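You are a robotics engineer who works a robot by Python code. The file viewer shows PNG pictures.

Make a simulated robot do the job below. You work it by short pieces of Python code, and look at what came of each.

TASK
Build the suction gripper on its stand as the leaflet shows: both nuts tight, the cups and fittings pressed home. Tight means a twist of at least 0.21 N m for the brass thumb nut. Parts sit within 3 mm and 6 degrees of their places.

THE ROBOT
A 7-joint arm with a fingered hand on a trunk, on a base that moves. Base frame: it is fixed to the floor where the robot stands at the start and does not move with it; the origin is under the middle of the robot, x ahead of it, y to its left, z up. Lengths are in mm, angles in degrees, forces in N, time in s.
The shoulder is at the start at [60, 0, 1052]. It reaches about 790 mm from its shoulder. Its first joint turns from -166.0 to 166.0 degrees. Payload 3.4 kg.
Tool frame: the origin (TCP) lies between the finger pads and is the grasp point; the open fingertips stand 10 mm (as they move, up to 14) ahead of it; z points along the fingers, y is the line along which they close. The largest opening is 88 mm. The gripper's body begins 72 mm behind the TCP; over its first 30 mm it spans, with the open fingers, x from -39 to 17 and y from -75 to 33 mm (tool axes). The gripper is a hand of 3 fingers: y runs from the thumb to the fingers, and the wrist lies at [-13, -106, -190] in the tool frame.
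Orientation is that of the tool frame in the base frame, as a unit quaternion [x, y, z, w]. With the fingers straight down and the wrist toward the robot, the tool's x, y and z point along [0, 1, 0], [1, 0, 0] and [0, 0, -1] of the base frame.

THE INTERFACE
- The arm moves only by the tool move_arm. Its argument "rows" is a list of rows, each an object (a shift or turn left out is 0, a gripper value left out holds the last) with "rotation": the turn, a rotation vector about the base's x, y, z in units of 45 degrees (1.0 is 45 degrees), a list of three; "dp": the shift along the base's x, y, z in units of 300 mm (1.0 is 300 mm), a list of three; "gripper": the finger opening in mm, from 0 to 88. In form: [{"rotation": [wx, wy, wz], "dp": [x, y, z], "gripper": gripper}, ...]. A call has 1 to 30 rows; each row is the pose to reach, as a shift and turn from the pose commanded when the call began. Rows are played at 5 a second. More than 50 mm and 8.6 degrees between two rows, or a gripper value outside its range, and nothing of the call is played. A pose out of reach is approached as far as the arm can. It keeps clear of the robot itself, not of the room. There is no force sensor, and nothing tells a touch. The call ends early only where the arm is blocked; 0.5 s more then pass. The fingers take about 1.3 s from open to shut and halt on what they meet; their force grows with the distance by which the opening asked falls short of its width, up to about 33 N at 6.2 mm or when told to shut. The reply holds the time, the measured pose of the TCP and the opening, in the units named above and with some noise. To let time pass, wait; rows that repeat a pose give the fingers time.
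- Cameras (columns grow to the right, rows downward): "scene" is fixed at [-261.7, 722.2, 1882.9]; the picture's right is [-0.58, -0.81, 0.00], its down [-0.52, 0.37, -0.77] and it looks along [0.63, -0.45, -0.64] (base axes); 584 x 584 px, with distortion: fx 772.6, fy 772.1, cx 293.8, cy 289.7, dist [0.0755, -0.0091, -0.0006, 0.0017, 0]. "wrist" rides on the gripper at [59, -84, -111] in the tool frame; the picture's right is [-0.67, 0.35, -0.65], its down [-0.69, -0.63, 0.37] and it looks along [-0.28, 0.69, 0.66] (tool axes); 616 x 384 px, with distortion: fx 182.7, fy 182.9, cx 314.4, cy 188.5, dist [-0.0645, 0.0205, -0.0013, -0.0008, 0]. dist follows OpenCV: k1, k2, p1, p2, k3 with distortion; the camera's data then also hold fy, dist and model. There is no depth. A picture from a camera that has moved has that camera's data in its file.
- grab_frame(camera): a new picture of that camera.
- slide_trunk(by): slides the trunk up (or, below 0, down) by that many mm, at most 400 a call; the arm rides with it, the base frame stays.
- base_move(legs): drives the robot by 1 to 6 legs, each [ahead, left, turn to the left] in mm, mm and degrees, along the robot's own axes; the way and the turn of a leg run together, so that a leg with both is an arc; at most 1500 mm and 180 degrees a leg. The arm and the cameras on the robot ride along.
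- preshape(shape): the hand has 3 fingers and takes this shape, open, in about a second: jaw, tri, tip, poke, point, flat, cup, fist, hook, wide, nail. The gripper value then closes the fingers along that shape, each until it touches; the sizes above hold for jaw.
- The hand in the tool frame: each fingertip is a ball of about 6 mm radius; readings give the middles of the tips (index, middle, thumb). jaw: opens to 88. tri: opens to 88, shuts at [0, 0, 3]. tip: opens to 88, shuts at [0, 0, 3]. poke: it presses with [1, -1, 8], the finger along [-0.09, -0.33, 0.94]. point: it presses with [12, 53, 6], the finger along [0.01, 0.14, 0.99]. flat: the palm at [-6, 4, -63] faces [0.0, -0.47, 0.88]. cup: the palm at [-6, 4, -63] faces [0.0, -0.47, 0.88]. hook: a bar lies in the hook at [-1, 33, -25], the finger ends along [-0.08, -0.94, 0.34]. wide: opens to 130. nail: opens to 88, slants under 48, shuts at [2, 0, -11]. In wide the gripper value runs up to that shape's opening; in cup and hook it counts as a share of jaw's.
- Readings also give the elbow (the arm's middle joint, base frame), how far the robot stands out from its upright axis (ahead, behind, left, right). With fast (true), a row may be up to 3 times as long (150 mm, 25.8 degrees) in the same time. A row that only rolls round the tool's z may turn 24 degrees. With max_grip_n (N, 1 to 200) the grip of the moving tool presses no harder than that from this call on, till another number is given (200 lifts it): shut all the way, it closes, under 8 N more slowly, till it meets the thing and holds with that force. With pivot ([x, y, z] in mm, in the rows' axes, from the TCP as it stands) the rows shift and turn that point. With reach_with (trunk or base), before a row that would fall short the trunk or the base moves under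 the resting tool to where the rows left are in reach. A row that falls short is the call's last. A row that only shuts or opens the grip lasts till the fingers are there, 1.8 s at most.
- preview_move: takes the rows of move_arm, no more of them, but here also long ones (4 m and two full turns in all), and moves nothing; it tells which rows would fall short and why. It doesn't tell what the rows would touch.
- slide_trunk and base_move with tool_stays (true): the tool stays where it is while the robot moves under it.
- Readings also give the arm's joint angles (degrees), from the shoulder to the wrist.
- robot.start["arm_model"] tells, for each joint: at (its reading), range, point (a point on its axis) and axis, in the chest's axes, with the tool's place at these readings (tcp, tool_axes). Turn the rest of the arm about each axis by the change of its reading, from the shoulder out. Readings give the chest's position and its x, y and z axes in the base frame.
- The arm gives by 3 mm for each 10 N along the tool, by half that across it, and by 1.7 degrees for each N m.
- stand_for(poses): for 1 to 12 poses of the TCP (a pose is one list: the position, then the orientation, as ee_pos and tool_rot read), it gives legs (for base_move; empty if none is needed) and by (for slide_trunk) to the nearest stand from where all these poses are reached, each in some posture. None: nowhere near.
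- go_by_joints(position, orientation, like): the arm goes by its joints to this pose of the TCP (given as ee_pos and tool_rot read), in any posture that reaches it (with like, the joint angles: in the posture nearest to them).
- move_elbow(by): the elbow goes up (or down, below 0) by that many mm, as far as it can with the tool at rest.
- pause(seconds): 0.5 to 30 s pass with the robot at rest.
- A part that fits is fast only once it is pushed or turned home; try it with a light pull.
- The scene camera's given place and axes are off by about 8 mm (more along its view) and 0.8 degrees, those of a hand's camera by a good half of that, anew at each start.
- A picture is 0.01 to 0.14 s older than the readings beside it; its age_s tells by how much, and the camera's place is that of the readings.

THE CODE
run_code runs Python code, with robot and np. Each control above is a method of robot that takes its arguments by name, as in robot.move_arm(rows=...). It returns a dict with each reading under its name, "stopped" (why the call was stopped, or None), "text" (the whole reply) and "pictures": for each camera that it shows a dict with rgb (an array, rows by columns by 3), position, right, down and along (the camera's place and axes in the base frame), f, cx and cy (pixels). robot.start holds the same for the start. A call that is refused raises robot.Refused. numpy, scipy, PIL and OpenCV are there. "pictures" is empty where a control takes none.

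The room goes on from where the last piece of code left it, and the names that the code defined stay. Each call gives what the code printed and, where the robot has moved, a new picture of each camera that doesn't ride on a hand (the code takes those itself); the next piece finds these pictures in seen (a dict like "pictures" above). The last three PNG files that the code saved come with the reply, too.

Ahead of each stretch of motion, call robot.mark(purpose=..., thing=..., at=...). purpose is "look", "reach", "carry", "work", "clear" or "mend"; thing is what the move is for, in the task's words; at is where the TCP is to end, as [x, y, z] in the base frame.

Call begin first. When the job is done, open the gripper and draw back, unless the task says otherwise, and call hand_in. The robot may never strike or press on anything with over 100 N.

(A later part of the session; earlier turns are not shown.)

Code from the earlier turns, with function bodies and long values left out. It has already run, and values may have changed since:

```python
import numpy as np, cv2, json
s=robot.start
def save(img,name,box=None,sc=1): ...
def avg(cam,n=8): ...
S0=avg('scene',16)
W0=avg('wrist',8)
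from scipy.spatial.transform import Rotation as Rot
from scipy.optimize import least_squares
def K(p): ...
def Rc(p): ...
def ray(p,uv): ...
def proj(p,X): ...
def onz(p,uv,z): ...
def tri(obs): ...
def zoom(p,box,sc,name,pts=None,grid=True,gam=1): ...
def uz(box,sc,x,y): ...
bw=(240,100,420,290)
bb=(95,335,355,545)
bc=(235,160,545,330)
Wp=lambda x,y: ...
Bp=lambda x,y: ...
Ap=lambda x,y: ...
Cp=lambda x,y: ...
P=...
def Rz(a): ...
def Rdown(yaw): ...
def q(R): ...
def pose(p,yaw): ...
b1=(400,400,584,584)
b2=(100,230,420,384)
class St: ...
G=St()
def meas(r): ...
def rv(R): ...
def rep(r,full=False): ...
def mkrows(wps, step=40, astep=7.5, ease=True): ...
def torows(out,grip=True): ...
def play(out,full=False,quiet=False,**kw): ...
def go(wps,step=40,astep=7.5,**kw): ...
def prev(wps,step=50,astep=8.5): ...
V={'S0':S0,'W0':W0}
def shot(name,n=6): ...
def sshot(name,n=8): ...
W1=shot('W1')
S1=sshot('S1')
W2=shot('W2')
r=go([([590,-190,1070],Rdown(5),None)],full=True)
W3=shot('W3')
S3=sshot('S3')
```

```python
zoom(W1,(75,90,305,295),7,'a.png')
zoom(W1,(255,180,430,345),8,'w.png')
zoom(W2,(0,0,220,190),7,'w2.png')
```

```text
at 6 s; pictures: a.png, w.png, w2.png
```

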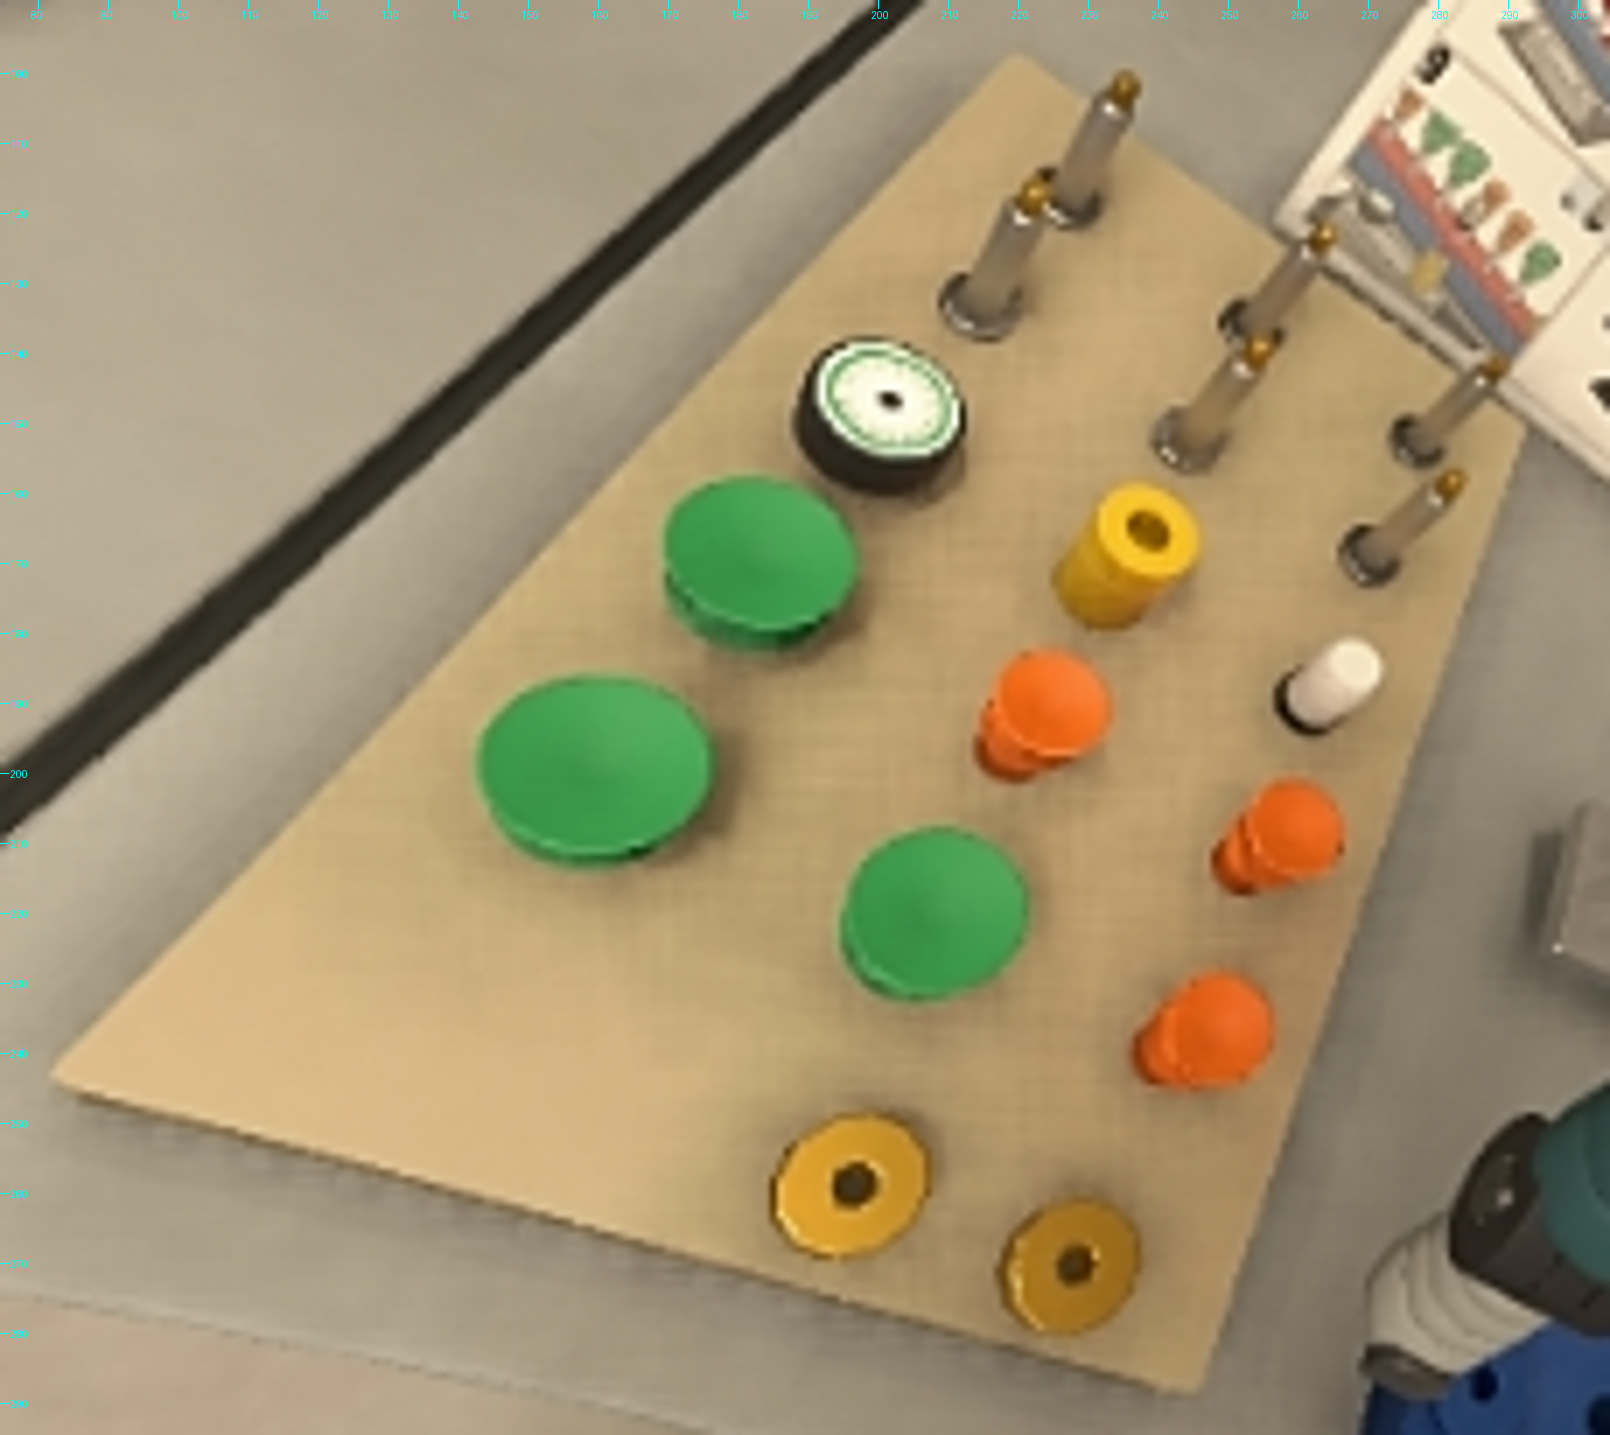

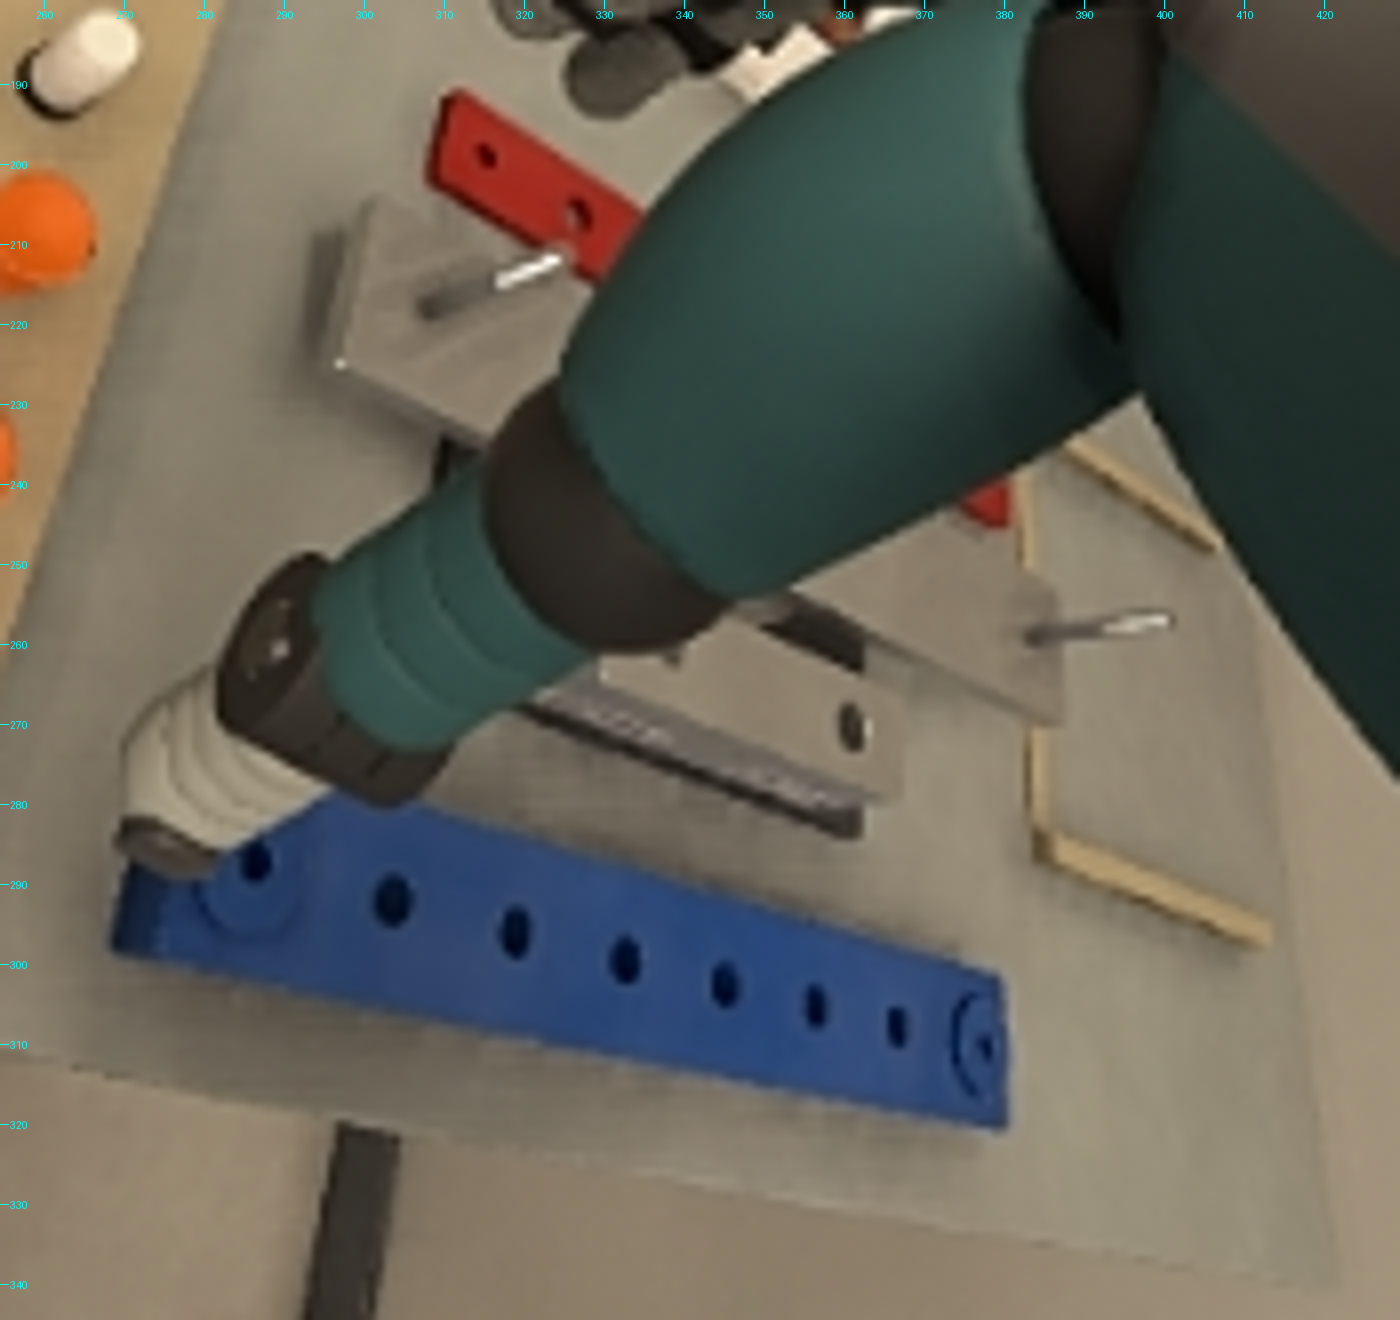

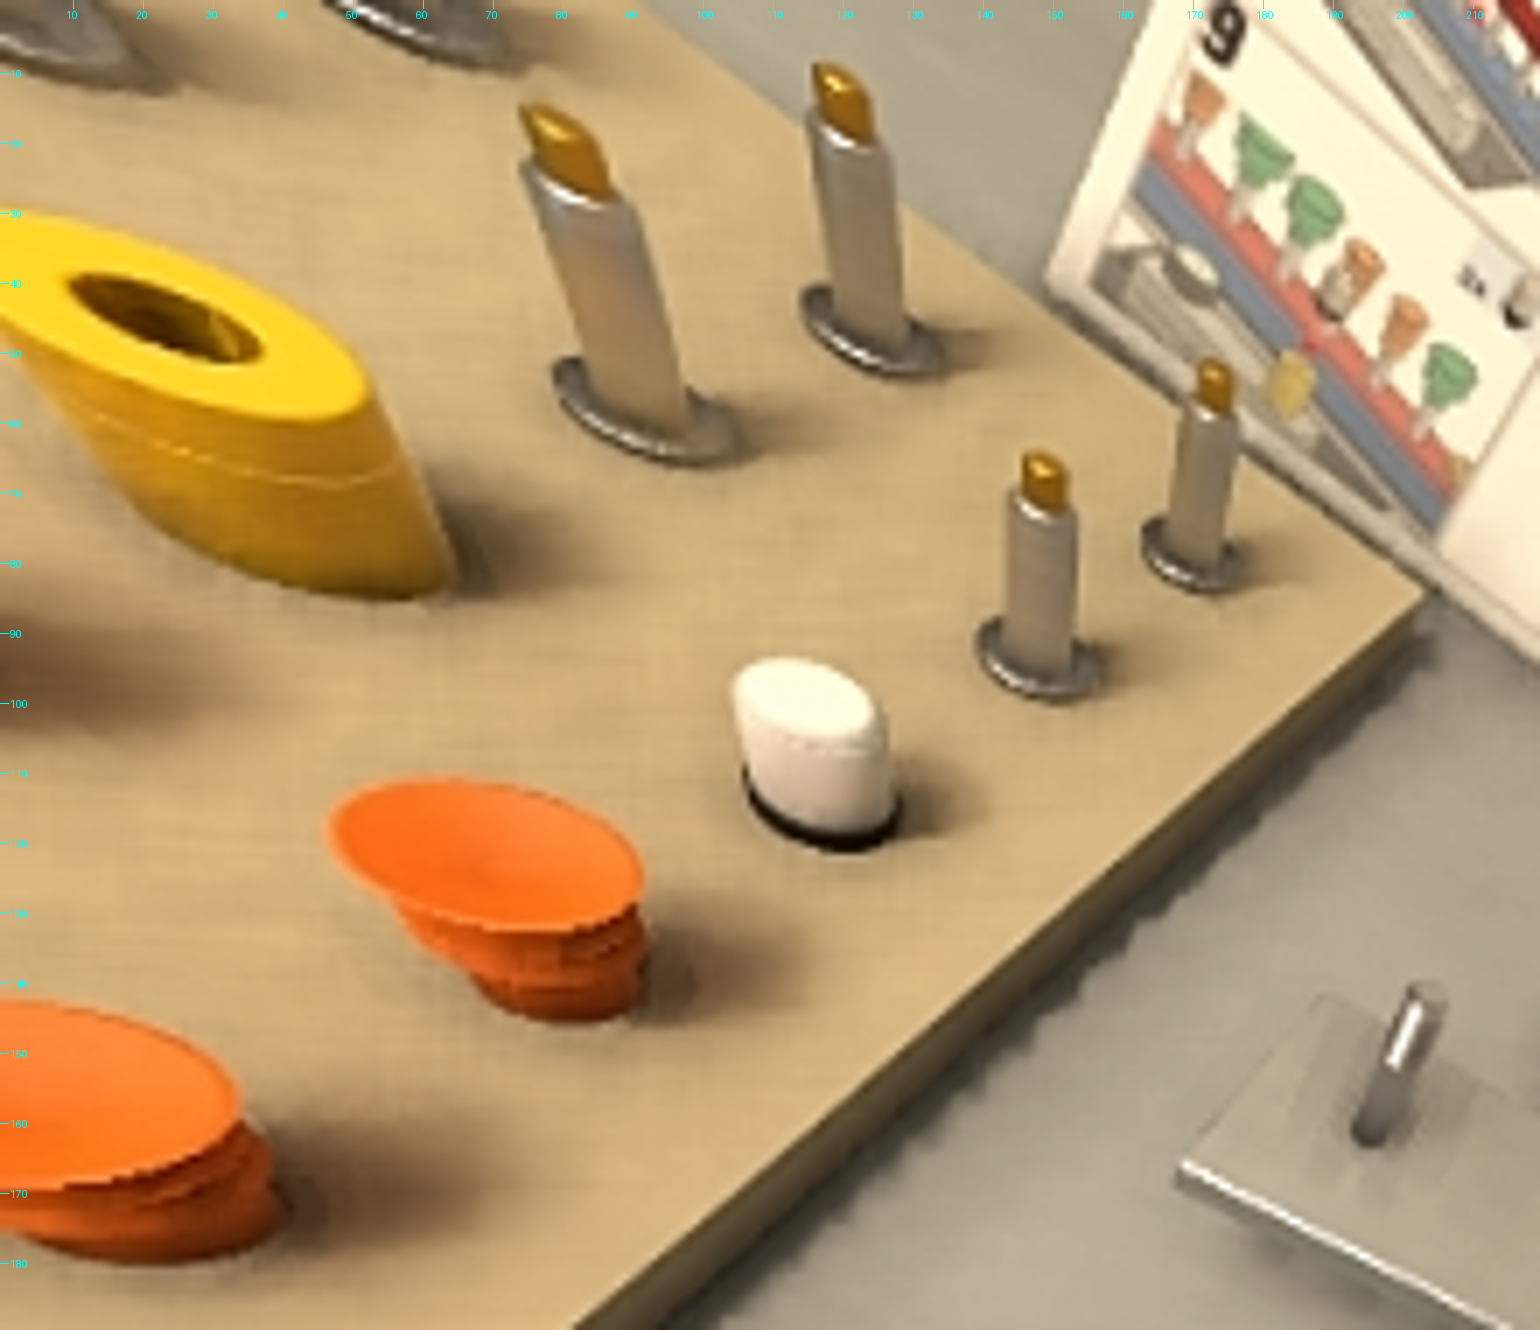

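```python
OBS={}
def add(view,box,sc,d):
    for k,xy in d.items(): OBS.setdefault(k,{})[view]=np.array(uz(box,sc,*xy))
add('S3',(240,230),6,dict(r0=(165,663.5),r1=(253.5,584),r2=(333,511),r3=(411,440),r4=(484.5,371),r5=(556,304),r6=(626,240),r7=(697,174),
 b0=(758,1029),b1=(837,941),b2=(910,850),b3=(981,763.5),b4=(1049,679.5),b5=(1114,599.5),b6=(1177,522),b7=(1243,433),pG=(716,630),pE=(863,475),scrL=(550,789),
 stLb=(331.5,761),stLt=(333,627),stRb=(870,227),stRt=(881,92),leafBR=(211,270),plFL=(360,850),plFR=(976,227),plBL=(211,779)))
add('S3',bb,6,dict(nutA=(1283,780),nutB=(1397,657),gauge=(570,659),yel=(738,469),trFL=(1068,1195),trBL=(37,550),g1=(918,846),g2=(740,741),g3=(1082,667),
 o1=(908,567),o2=(1062,407),o3=(1233,499),s1=(226,391),s2=(384,481),s3=(402,240),s4=(557,324),s5=(567,99),s6=(719,179),wh=(897,329)))
add('S3',bc,5,dict(tabR=(1503,417),gk7=(476,137)))
add('W0',bw,7,dict(nutA=(385,789),nutB=(479,834),gauge=(310,365),yel=(444,433),trFL=(80,728),trBL=(281,128),g1=(263,573),g2=(290,460),g3=(401,646),s1=(386,157),s2=(368,235),s3=(503,241),s4=(485,318),s5=(596,316),s6=(589,392),tabR=(1218,1238),b6=(967,1046),b5=(923,1027),trFR=(531,907)))
add('W1',(75,90),7,dict(nutA=(854,1184),nutB=(1075,1265),gauge=(889,399),yel=(1148,529),trFL=(50,1076),trBL=(1018,52),trFR=(1200,1392),trBR=(1526,432),g1=(596,763),g2=(762,552),g3=(938,906),o1=(1053,703),o2=(1296,829),o3=(1223,1027),s1=(1126,84),s2=(1035,190),s3=(1324,234),s4=(1261,346),s5=(1494,366),s6=(1452,481),wh=(1356,665)))
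add('W1',(255,180),8,dict(r0=(487,156),r1=(578,216),b0=(256,861),b1=(393,900),b2=(516,932),b3=(626,960),b4=(725,984),b5=(816,1006),b6=(897,1027),b7=(986,1049),pE=(852,727),stLb=(429,307),stLt=(565,258),stRb=(1031,636),stRt=(1168,621),plFL=(341,364),tabR=(1341,1290)))
add('W2',(80,120),6,dict(r0=(933,183),r1=(1049,259),r2=(1149,322),r3=(1240,380),r4=(1325,434),r5=(1403,483),r6=(1475,529),b0=(269,831),b1=(528,897),b2=(734,950),b3=(910,994),b4=(1064,1031),b5=(1199,1063),b6=(1317,1090),b7=(1436,1115),pG=(993,649),pE=(1257,760),scrL=(813,526),stLb=(695,248),stLt=(743,131),leafBR=(1358,243),plFL=(533,276)))
add('W2',(0,0),7,dict(yel=(166,318),o2=(489,854),wh=(805,697),s3=(832,76),s4=(548,118),s5=(1213,370),s6=(1044,463),trBR=(1427,592)))
add('W3',(20,30),5,dict(r0=(431,175),r1=(611,291),r2=(751,382),r3=(875,462),r4=(987,535),r5=(1088,600),r6=(1181,660),r7=(1272,718),b4=(275,1071),b5=(541,1133),b6=(749,1187),b7=(936,1236),pG=(177,562),pE=(671,777),stRb=(1157,797),stRt=(1236,728),leafBR=(1088,381),plFR=(1191,897),gk0=(1288,299)))
add('W2',(0,0),2.5,dict(tabR=(986,866),leafTR=(955,183))); add('W3',(0,0),2.5,dict(tabR=(866,858)))
add('W1',(0,0),2.5,dict(leafTR=(1044,337),leafTL=(827,52))); add('W0',(0,0),2,dict(leafTL=(696,129)));add('W0',bw,7,dict(leafTR=(1162,228)))
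add('S3',(35,135),5,dict(leafTR=(889,55),leafTL=(52,545)))
WT={'tabR':1.2,'leafTR':.7,'leafTL':.8,'leafBR':.7,'plFL':.7,'plFR':.7,'trFL':.7,'trBL':.7,'trFR':.7,'trBR':.7}
for k in 's1 s2 s3 s4 s5 s6 stLb stLt stRb stRt wh o1 o2 o3 g1 g2 g3'.split(): WT[k]=.6
CAL={'w':np.zeros(6),'s':np.zeros(6),'v':{}}
def corr(name,cal=None,pv=True):
    cal=cal or CAL; p=V[name]; R=Rc(p); o=dict(p)
    x=cal['s'] if name[0]=='S' else cal['w']
    pos=p['position']+R@x[:3]; R=R@Rot.from_rotvec(np.radians(x[3:])).as_matrix()
    if pv and name in cal['v']:
        y=cal['v'][name]; pos=pos+y[:3]; R=Rot.from_rotvec(np.radians(y[3:])).as_matrix()@R
    o['position']=pos;o['right'],o['down'],o['along']=R.T; return o
PT={}
def BA(sp=0.5,sr=0.1,verbose=True):
    names=[k for k in OBS if len(OBS[k])>=2]; views=sorted({v for k in names for v in OBS[k]}); wv=[v for v in views if v[0]!='S']
    X0=np.array([PT[k] if k in PT else tri([(corr(v),uv) for v,uv in OBS[k].items()])[0] for k in names])
    byv={v:([i for i,k in enumerate(names) if v in OBS[k]]) for v in views}
    def un(x): return {'w':x[:6],'s':x[6:12],'v':{v:x[12+6*i:18+6*i] for i,v in enumerate(wv)}},x[12+6*len(wv):].reshape(-1,3)
    def f(x):
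        c,X=un(x); r=[c['w'][:3]/3,c['w'][3:]/.4,c['s'][:3]/8,c['s'][3:]/.8]
        for v in wv: r+=[c['v'][v][:3]/sp,c['v'][v][3:]/sr]
        for v in views:
            ii=byv[v]; r.append(((proj(corr(v,c),X[ii])-np.array([OBS[names[i]][v] for i in ii]))/np.array([WT.get(names[i],.25) for i in ii])[:,None]).ravel())
        return np.concatenate(r)
    x0=np.concatenate([CAL['w'],CAL['s']]+[CAL['v'].get(v,np.zeros(6)) for v in wv]+[X0.ravel()])
    o=least_squares(f,x0,loss='soft_l1',f_scale=2,x_scale='jac'); c,X=un(o.x); CAL.update(c)
    sd=np.sqrt(np.diag(np.linalg.inv(o.jac.T@o.jac)))
    for k,x in zip(names,X): PT[k]=x
    with np.printoptions(precision=2):
        print('w',c['w'],sd[:6]);print('s',c['s'],sd[6:12])
        for v in views:
            ii=byv[v]; e=proj(corr(v),X[ii])-np.array([OBS[names[i]][v] for i in ii])
            print(v,c['v'].get(v),'rms',np.sqrt((e**2).mean()).round(2),[(names[i],ee.round(1).tolist()) for i,ee in zip(ii,e) if np.abs(ee).max()>.8])
    if verbose:
        for k,x,d in zip(names,X,sd[12+6*len(wv):].reshape(-1,3)): print(k,x,d)
BA()
```

```text
w [ 0.94  0.82 -1.1  -0.26 -0.08  0.43] [2.89 2.86 2.87 0.2  0.14 0.22]
s [-3.53  7.    3.39  0.46 -1.01 -0.15] [4.16 4.04 3.47 0.16 0.17 0.25]
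S3 None rms 0.2 [('stLt', [-0.1, -1.1])]
W0 [-0.12  0.26  0.18  0.04 -0.02  0.  ] rms 0.27 []
W1 [ 0.2  -0.67 -0.51 -0.02  0.01 -0.01] rms 0.18 []
W2 [-0.38  0.29  0.74  0.05  0.05  0.  ] rms 0.14 []
W3 [ 0.28  0.02 -0.3  -0.06 -0.04 -0.02] rms 0.16 []
r0 [674.8 151.8 857.5] [3.4 3.1 3.5]
r1 [690.4 106.7 857.3] [3.4 3.1 3.5]
r2 [705.4  64.5 857.2] [3.4 3.1 3.5]
r3 [720.3  22.  857.3] [3.4 3.1 3.5]
r4 [735.7 -20.6 856.9] [3.4 3.1 3.5]
r5 [750.5 -62.8 857.5] [3.5 3.2 3.5]
r6 [ 765.1 -105.3  857.8] [3.5 3.2 3.6]
r7 [ 781.7 -150.5  857.6] [3.6 3.2 3.7]
b0 [428.  107.9 877.3] [3.3 3.1 3.1]
b1 [445.1  63.7 872.9] [3.3 3.1 3.1]
b2 [461.4  21.6 873. ] [3.3 3.2 3.1]
b3 [477.5 -20.3 873.1] [3.3 3.2 3.2]
b4 [493.7 -62.2 873.2] [3.3 3.2 3.1]
b5 [ 509.9 -104.3  873.3] [3.3 3.2 3.1]
b6 [ 526.1 -146.4  873.3] [3.3 3.2 3.2]
b7 [ 543.  -190.8  877.9] [3.3 3.2 3.2]
pG [548.2  28.5 901.4] [3.2 3.1 3.1]
pE [579.1 -55.9 901.5] [3.3 3.1 3.1]
scrL [555.6  86.3 859.4] [3.4 3.1 3.3]
stLb [570.2 158.9 901.2] [3.4 3.1 3.6]
stLt [568.7 158.8 958.8] [3.3 3.  3.5]
stRb [ 679.3 -142.3  901.7] [3.6 3.3 3.7]
stRt [ 679.2 -142.3  959.6] [3.5 3.2 3.5]
leafBR [840.   24.2 855. ] [4.1 3.3 4.2]
plFL [535.9 172.1 899.3] [3.4 3.1 3.6]
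plFR [ 663.3 -175.8  897. ] [3.9 3.4 4.5]
nutA [366.8 273.9 889.6] [3.4 3.1 3.2]
nutB [382.7 224.8 889.2] [3.4 3.1 3.3]
gauge [500.6 411.8 902.4] [3.4 3.  3.5]
yel [525.1 345.4 911. ] [3.3 3.  3.3]
trFL [306.9 382.6 872.1] [3.5 3.2 3.4]
trBL [644.3 505.5 874.1] [4.2 3.2 4.6]
g1 [389.6 371.4 910.6] [3.4 3.1 3.5]
g2 [444.9 391.4 909.9] [3.5 3.1 3.7]
g3 [414.5 305.7 909.3] [3.5 3.1 3.9]
o1 [468.8 325.2 910.9] [3.8 3.1 4.2]
o2 [492.9 259.2 910.4] [3.3 3.1 3.3]
o3 [440.2 238.4 908.1] [4.  3.4 5. ]
s1 [614.5 453.4 931.6] [3.9 3.  4.1]
s2 [559.  433.4 932.8] [3.7 3.  4. ]
s3 [638.2 387.2 932.3] [3.4 3.1 3.7]
s4 [583.9 367.5 932.3] [3.3 3.  3.5]
s5 [662.2 321.5 931.5] [3.4 3.1 3.7]
s6 [608.5 301.6 931.2] [3.4 3.1 3.6]
wh [548.6 279.4 906.5] [3.4 3.1 3.4]
tabR [ 607.1 -525.3  846.6] [4.6 7.9 6.1]
trFR [381.7 177.3 876.5] [3.8 4.  6.4]
trBR [719.4 298.3 873.8] [4.8 3.6 5. ]
leafTR [ 983.    72.3 1116. ] [4.5 3.3 4.2]
leafTL [ 850.3  471.5 1116.7] [4.3 3.1 4.6]
at 6 s; pictures: none, as the robot has not moved
```

```python
def sph(p,c,r,n=24):
    d=np.array(c)-p['position']; d/=np.linalg.norm(d); a=np.cross(d,[0,0,1.]);a/=np.linalg.norm(a);b=np.cross(d,a)
    t=np.linspace(0,2*np.pi,n,endpoint=False); return proj(p,c+r*(np.outer(np.cos(t),a)+np.outer(np.sin(t),b)))
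tips=np.array(G.last['fingertips'])
c=corr('W3',pv=False); tp,tR=V['W3']['tp'],V['W3']['tR']
print('cam in tool',tR.T@(V['W3']['position']-tp), [tR.T@V['W3'][k] for k in('right','down','along')])
for n in('W0','W1','W2','W3'):
    with np.printoptions(precision=4): print(V[n]['tR'].T@(V[n]['position']-V[n]['tp']),V[n]['tR'].T@V[n]['along'])
zoom(W3,(255,150,375,300),8,'w.png',np.vstack([sph(c,tp+tR@t,6) for t in tips]))
c=corr('S3'); zoom(S3,(400,140,500,240),10,'a.png',np.vstack([sph(c,tp+tR@t,6,12) for t in tips]))
c=corr('S1'); tp,tR=V['S1']['tp'],V['S1']['tR']; zoom(S1,(265,280,365,380),10,'b.png',np.vstack([sph(c,tp+tR@t,6,12) for t in tips]))
S=corr('S3')
print('gk',onz(S,OBS['gk7']['S3'],853),onz(corr('W3'),OBS['gk0']['W3'],853))
for k in ('gask_c1','gask_c2','gask_e1','gask_e2'): print(k,onz(S,P[k],853))
for k in ('tabR','tabBack','tabFL','leafBR','leafBL','leafrear','baseFL','baseFR','woodA','woodB','woodC','woodD'): print(k,onz(S,P[k],851))
print('leaf rear R',onz(corr('W3'),uz((20,30),5,1225,225),851))
print('plat',tri([(S,uz(b1,6,222,762)),(corr('W0'),uz(b2,4,745,266))]),tri([(S,uz(b1,6,189,930)),(corr('W0'),uz(b2,4,682,268))]))
print('leg',onz(S,uz(b1,6,335,513),0))
```

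```text
cam in tool [  57.9  -85.4 -112.1] [array([-0.7,  0.4, -0.7]), array([-0.7, -0.6,  0.4]), array([-0.3,  0.7,  0.7])]
[  58.4407  -85.0407 -112.7032] [-0.2855  0.6937  0.6613]
[  58.9455  -85.2234 -112.7566] [-0.2838  0.6937  0.662 ]
[  56.8496  -84.5531 -110.0983] [-0.2862  0.6929  0.6618]
[  57.9082  -85.3786 -112.0527] [-0.2847  0.6933  0.6619]
gk [1058.6 -286.4  853. ] [1024.2   31.5  853. ]
gask_c1 [1087.2 -304.   853. ]
gask_c2 [1036.7 -307.3  853. ]
gask_e1 [1060.   -46.7  853. ]
gask_e2 [1006.3  -29.4  853. ]
tabR [ 602.  -517.3  851. ]
tabBack [1205.3 -308.4  851. ]
tabFL [267.2 408.  851. ]
leafBR [841.9  23.4 851. ]
leafBL [711.1 423.3 851. ]
leafrear [892.1 484.2 851. ]
baseFL [508.5  81.4 851. ]
baseFR [ 583.6 -124.7  851. ]
woodA [ 839.1 -169.7  851. ]
woodB [ 646.1 -237.6  851. ]
woodC [ 717.6 -430.6  851. ]
woodD [ 906.2 -361.5  851. ]
leaf rear R [1025.2   87.8  851. ]
plat (array([174.4, 180.7, 879.1]), [[-0.2, 0.3], [0.2, 0.0]]) (array([164.6, 194.5, 832.5]), [[-0.2, 0.2], [0.1, 0.1]])
leg [ 629.9 -441.8    0. ]
at 6 s; pictures: w.png, a.png, b.png
```

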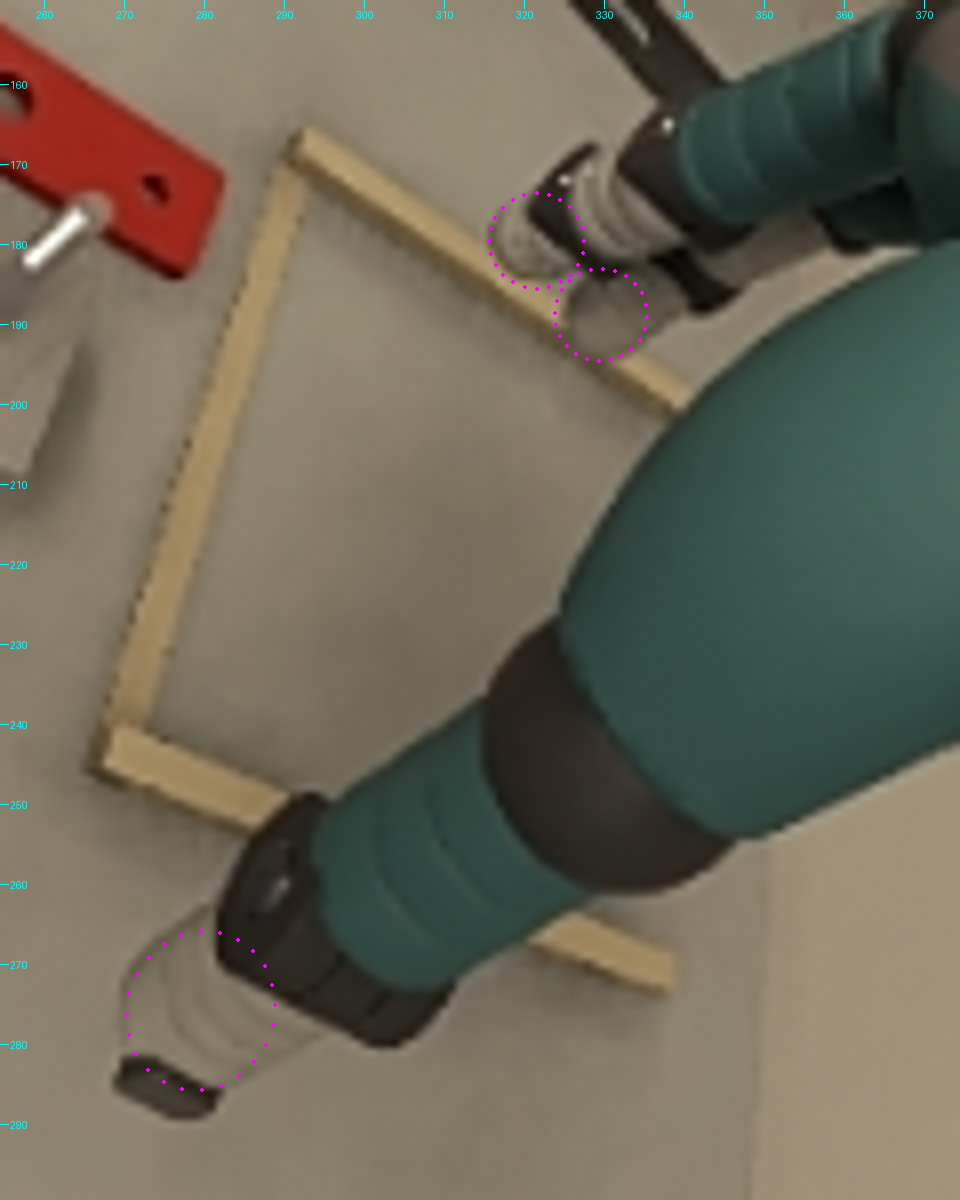

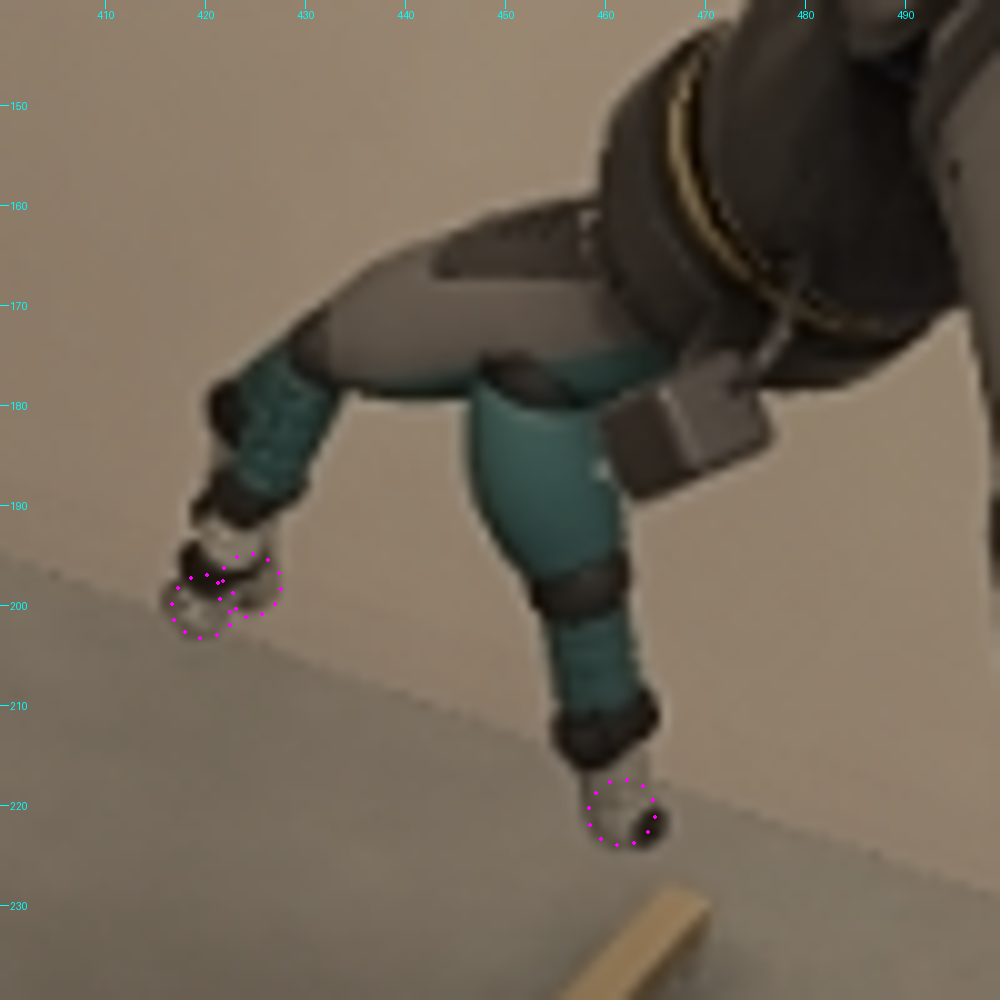

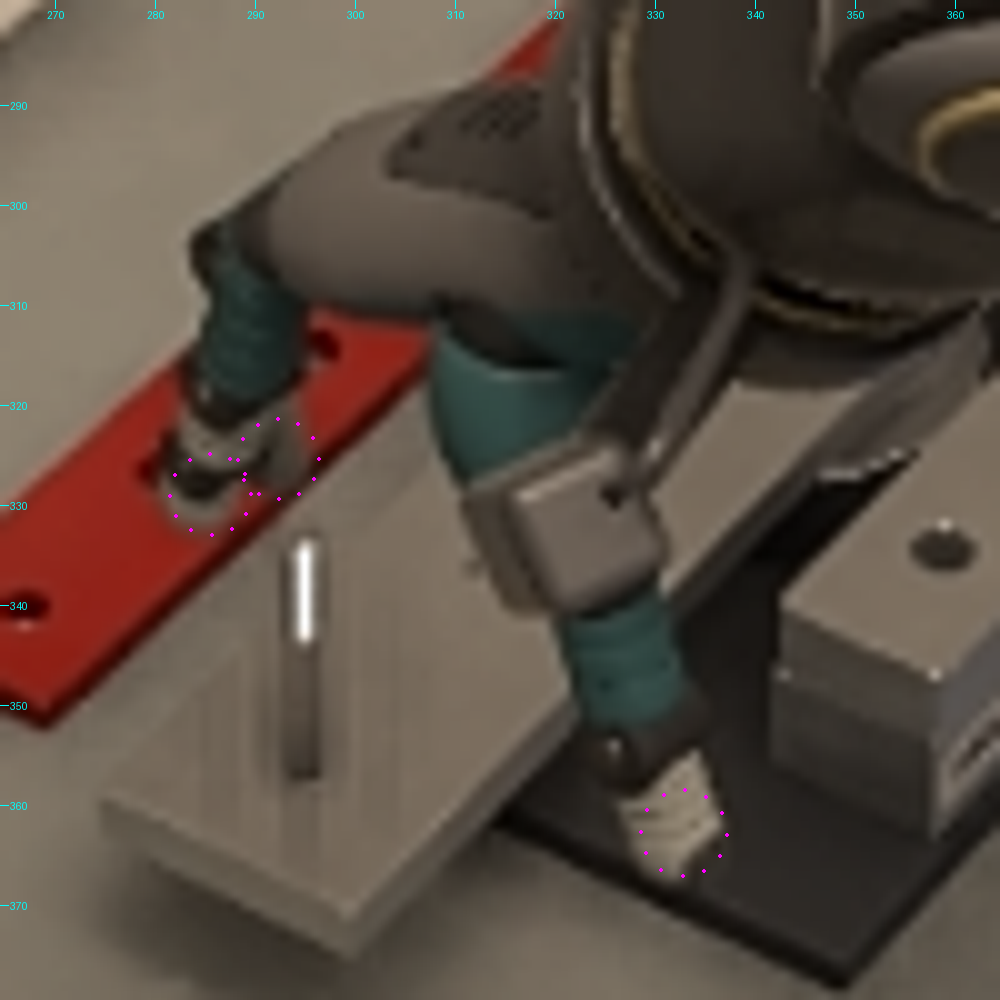

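```python
AM=s['arm_model']; Aat=np.array(AM['at']);Apt=np.array(AM['point']);Aax=np.array(AM['axis']);Aax/=np.linalg.norm(Aax,axis=1)[:,None];Arg=np.array(AM['range'])
Atcp=np.array(AM['tcp']);AR=np.array(AM['tool_axes']).T
def fk(qd):
    R=np.eye(3);t=np.zeros(3);pts=[];ax=[]
    for i in range(7):
        pts.append(R@Apt[i]+t);ax.append(R@Aax[i])
        Ri=Rot.from_rotvec(Aax[i]*np.radians(qd[i]-Aat[i])).as_matrix()
        t=t+R@(Apt[i]-Ri@Apt[i]);R=R@Ri
    return R@Atcp+t,R@AR,np.array(pts),np.array(ax)
def ik(p,R,base,q0,wq=0.02):
    B=Rz(base[2]);pl=B.T@(np.array(p,float)-[base[0],base[1],base[3]]);Rl=B.T@R
    def f(x):
        a,b,_,_=fk(x); return np.concatenate([a-pl,rv(b@Rl.T)*3,(x-q0)*wq*.2,((x-Arg.mean(1))/(Arg[:,1]-Arg[:,0])*2)**5*wq*10])
    o=least_squares(f,np.clip(q0,Arg[:,0]+.1,Arg[:,1]-.1),bounds=(Arg[:,0],Arg[:,1])); return o.x,np.linalg.norm(o.fun[:6])
print(fk(G.last['joint angles'])[0]+G.last['chest position'],G.last['ee_pos'])
TH=19.9; nU=np.array([np.cos(np.radians(TH)),np.sin(np.radians(TH)),0]); nV=np.array([-nU[1],nU[0],0])
def uv2(u,v,z=0): return u*nU+v*nV+[0,0,z]
def touv(p): return np.array([p@nU,p@nV,p[2]])
q0=np.array(G.last['joint angles'])
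b=uv2(232,-350); base=(b[0],b[1],TH,1051+62)
for p in ([1041,-127,950],[1041,-127,852]): print(b,ik(p,Rdown(6.2),base,q0))
for k in 'stLt stRt b0 b7 r0 r7 pG pE nutA nutB gauge yel wh g1 g2 g3 o1 o2 o3 s1 s2 s3 s4 s5 s6 leafTL leafTR leafBR'.split(): print(k,touv(PT[k]))
print(touv(np.array([711.1,423.3,851])))
```

```text
[ 591.2 -192.1 1072.1] [589.1, -190.0, 1073.1]
[ 337.3 -250.1    0. ] (array([ -8.4,  68.9, -49.4,  48.9,  59.1,  41.6, -20.6]), np.float64(0.0006336348031822543))
[ 337.3 -250.1    0. ] (array([ -6. ,  79.3, -44.7,  46.2,  63.3,  32.6, -23.7]), np.float64(0.000737050023339673))
stLt [588.8 -44.3 958.8]
stRt [ 590.2 -365.   959.6]
b0 [439.2 -44.3 877.3]
b7 [ 445.6 -364.3  877.9]
r0 [686.2 -87.  857.5]
r7 [ 683.8 -407.6  857.6]
pG [ 525.1 -159.8  901.4]
pE [ 525.5 -249.7  901.5]
nutA [438.1 132.7 889.6]
nutB [436.4  81.1 889.2]
gauge [610.9 216.8 902.4]
yel [611.3 146.1 911. ]
wh [610.9  76.  906.5]
g1 [492.7 216.6 910.6]
g2 [551.6 216.6 909.9]
g3 [493.8 146.3 909.3]
o1 [551.5 146.2 910.9]
o2 [551.7  75.9 910.4]
o3 [495.   74.3 908.1]
s1 [732.2 217.2 931.6]
s2 [673.1 217.2 932.8]
s3 [731.9 146.9 932.3]
s4 [674.1 146.8 932.3]
s5 [732.1  76.9 931.5]
s6 [674.8  76.5 931.2]
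leafTL [ 960.   153.9 1116.7]
leafTR [ 948.9 -266.6 1116. ]
leafBR [ 798.1 -263.1  855. ]
[812.7 156.  851. ]
at 6 s; pictures: none, as the robot has not moved
```

```python
def sync(r):
    G.p,G.R=meas(r); G.last=r
def leg_to(u,v,head=TH):
    x,y,h=G.last['robot x, y, heading']; D=uv2(u,v)-[x,y,0]; th=head-h; t=np.radians(th)
    L=Rz(-h-th/2)@D*((t/2)/np.sin(t/2) if abs(t)>1e-4 else 1); return [float(L[0]),float(L[1]),float(th)]
robot.mark(purpose='reach',thing='black gasket',at=[957,-228,1132])
r=robot.slide_trunk(by=62); sync(r); print(r['ee_pos'],r['chest position'],r['stopped'])
L=leg_to(230,-348); print(L)
r=robot.base_move(legs=[L]); sync(r); print(r['text'])
print(touv(np.array(r['robot x, y, heading'][:2]+[0])))
W4=shot('W4'); S4=sshot('S4')
zoom(W4,(0,0,616,384),2.5,'w.png')
```

```text
[589.9, -188.2, 1134.9] [-0.7, 1.0, 1113.6] None
[284.85200039171775, -305.714666857541, 19.9]
t: 10.0
ee_pos: [950.9, -231.3, 1137.0]
tool_rot: [0.541, 0.841, -0.002, 0.001]
width: 87.4
shape: jaw
fingertips: [[5.3, 49.1, 1.4], [-8.4, 50.0, 2.9], [-0.2, -49.3, 0.8]]
joint angles: [-2.5, 38.5, -49.9, 64.5, 57.1, 64.1, -53.2]
elbow: [562.5, -185.0, 1301.8]
trunk travel left (down, up): [-586.0, 4.0]
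robot x, y, heading: [331.6, -250.8, 19.5]
stands out: [654.0, 277.0, 271.0, 276.0]
chest position: [331.6, -248.3, 1112.9]
chest axes: [[0.9426, 0.3338, 0.0004], [-0.3338, 0.9426, -0.0006], [-0.0006, 0.0004, 1.0]]
[ 226.4 -348.7    0. ]
at 10 s; pictures: scene, w.png
```

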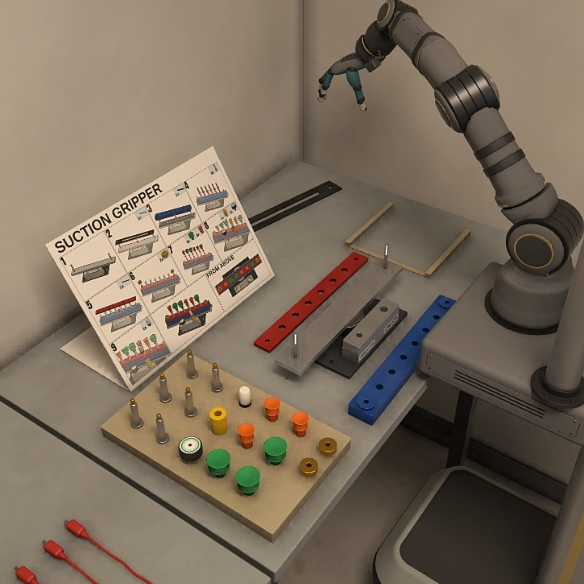

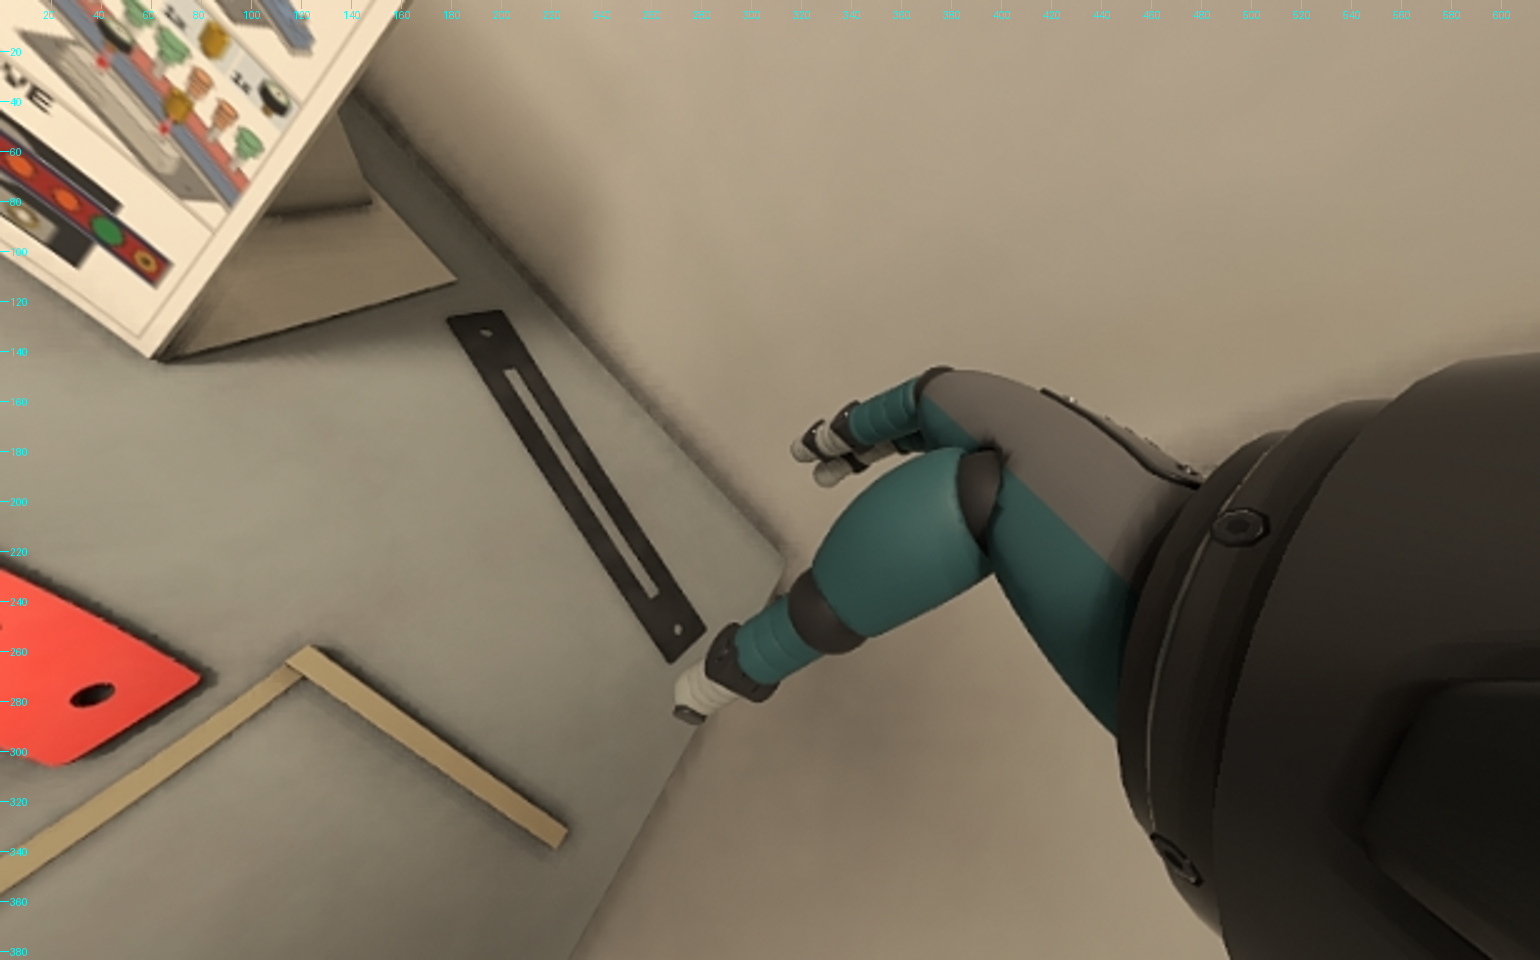

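```python
for n in('W1','W2','W3','W4'):
    with np.printoptions(precision=2): print(n,V[n]['cR'].T@(V[n]['position']-V[n]['cp']),V[n]['tR'].T@(V[n]['position']-V[n]['tp']),rv(V[n]['cR'].T@Rc(V[n])))
zoom(W4,(165,110,300,275),9,'w.png',gam=.7)
zoom(W3,(255,70,355,170),10,'w2.png',gam=.7)
zoom(S4,(240,165,360,245),12,'a.png',gam=.7)
```

```text
W1 [  57.8   -85.79 -112.8 ] [  58.95  -85.22 -112.76] [-41.64  46.68 130.75]
W2 [  58.22  -84.85 -110.1 ] [  56.85  -84.55 -110.1 ] [-41.74  46.74 130.84]
W3 [  58.22  -86.05 -115.2 ] [  57.91  -85.38 -112.05] [-41.59  46.58 130.82]
W4 [  59.53  -86.01 -110.63] [  59.53  -86.01 -110.63] [-41.55  46.9  130.86]
at 10 s; pictures: w.png, w2.png, a.png
```

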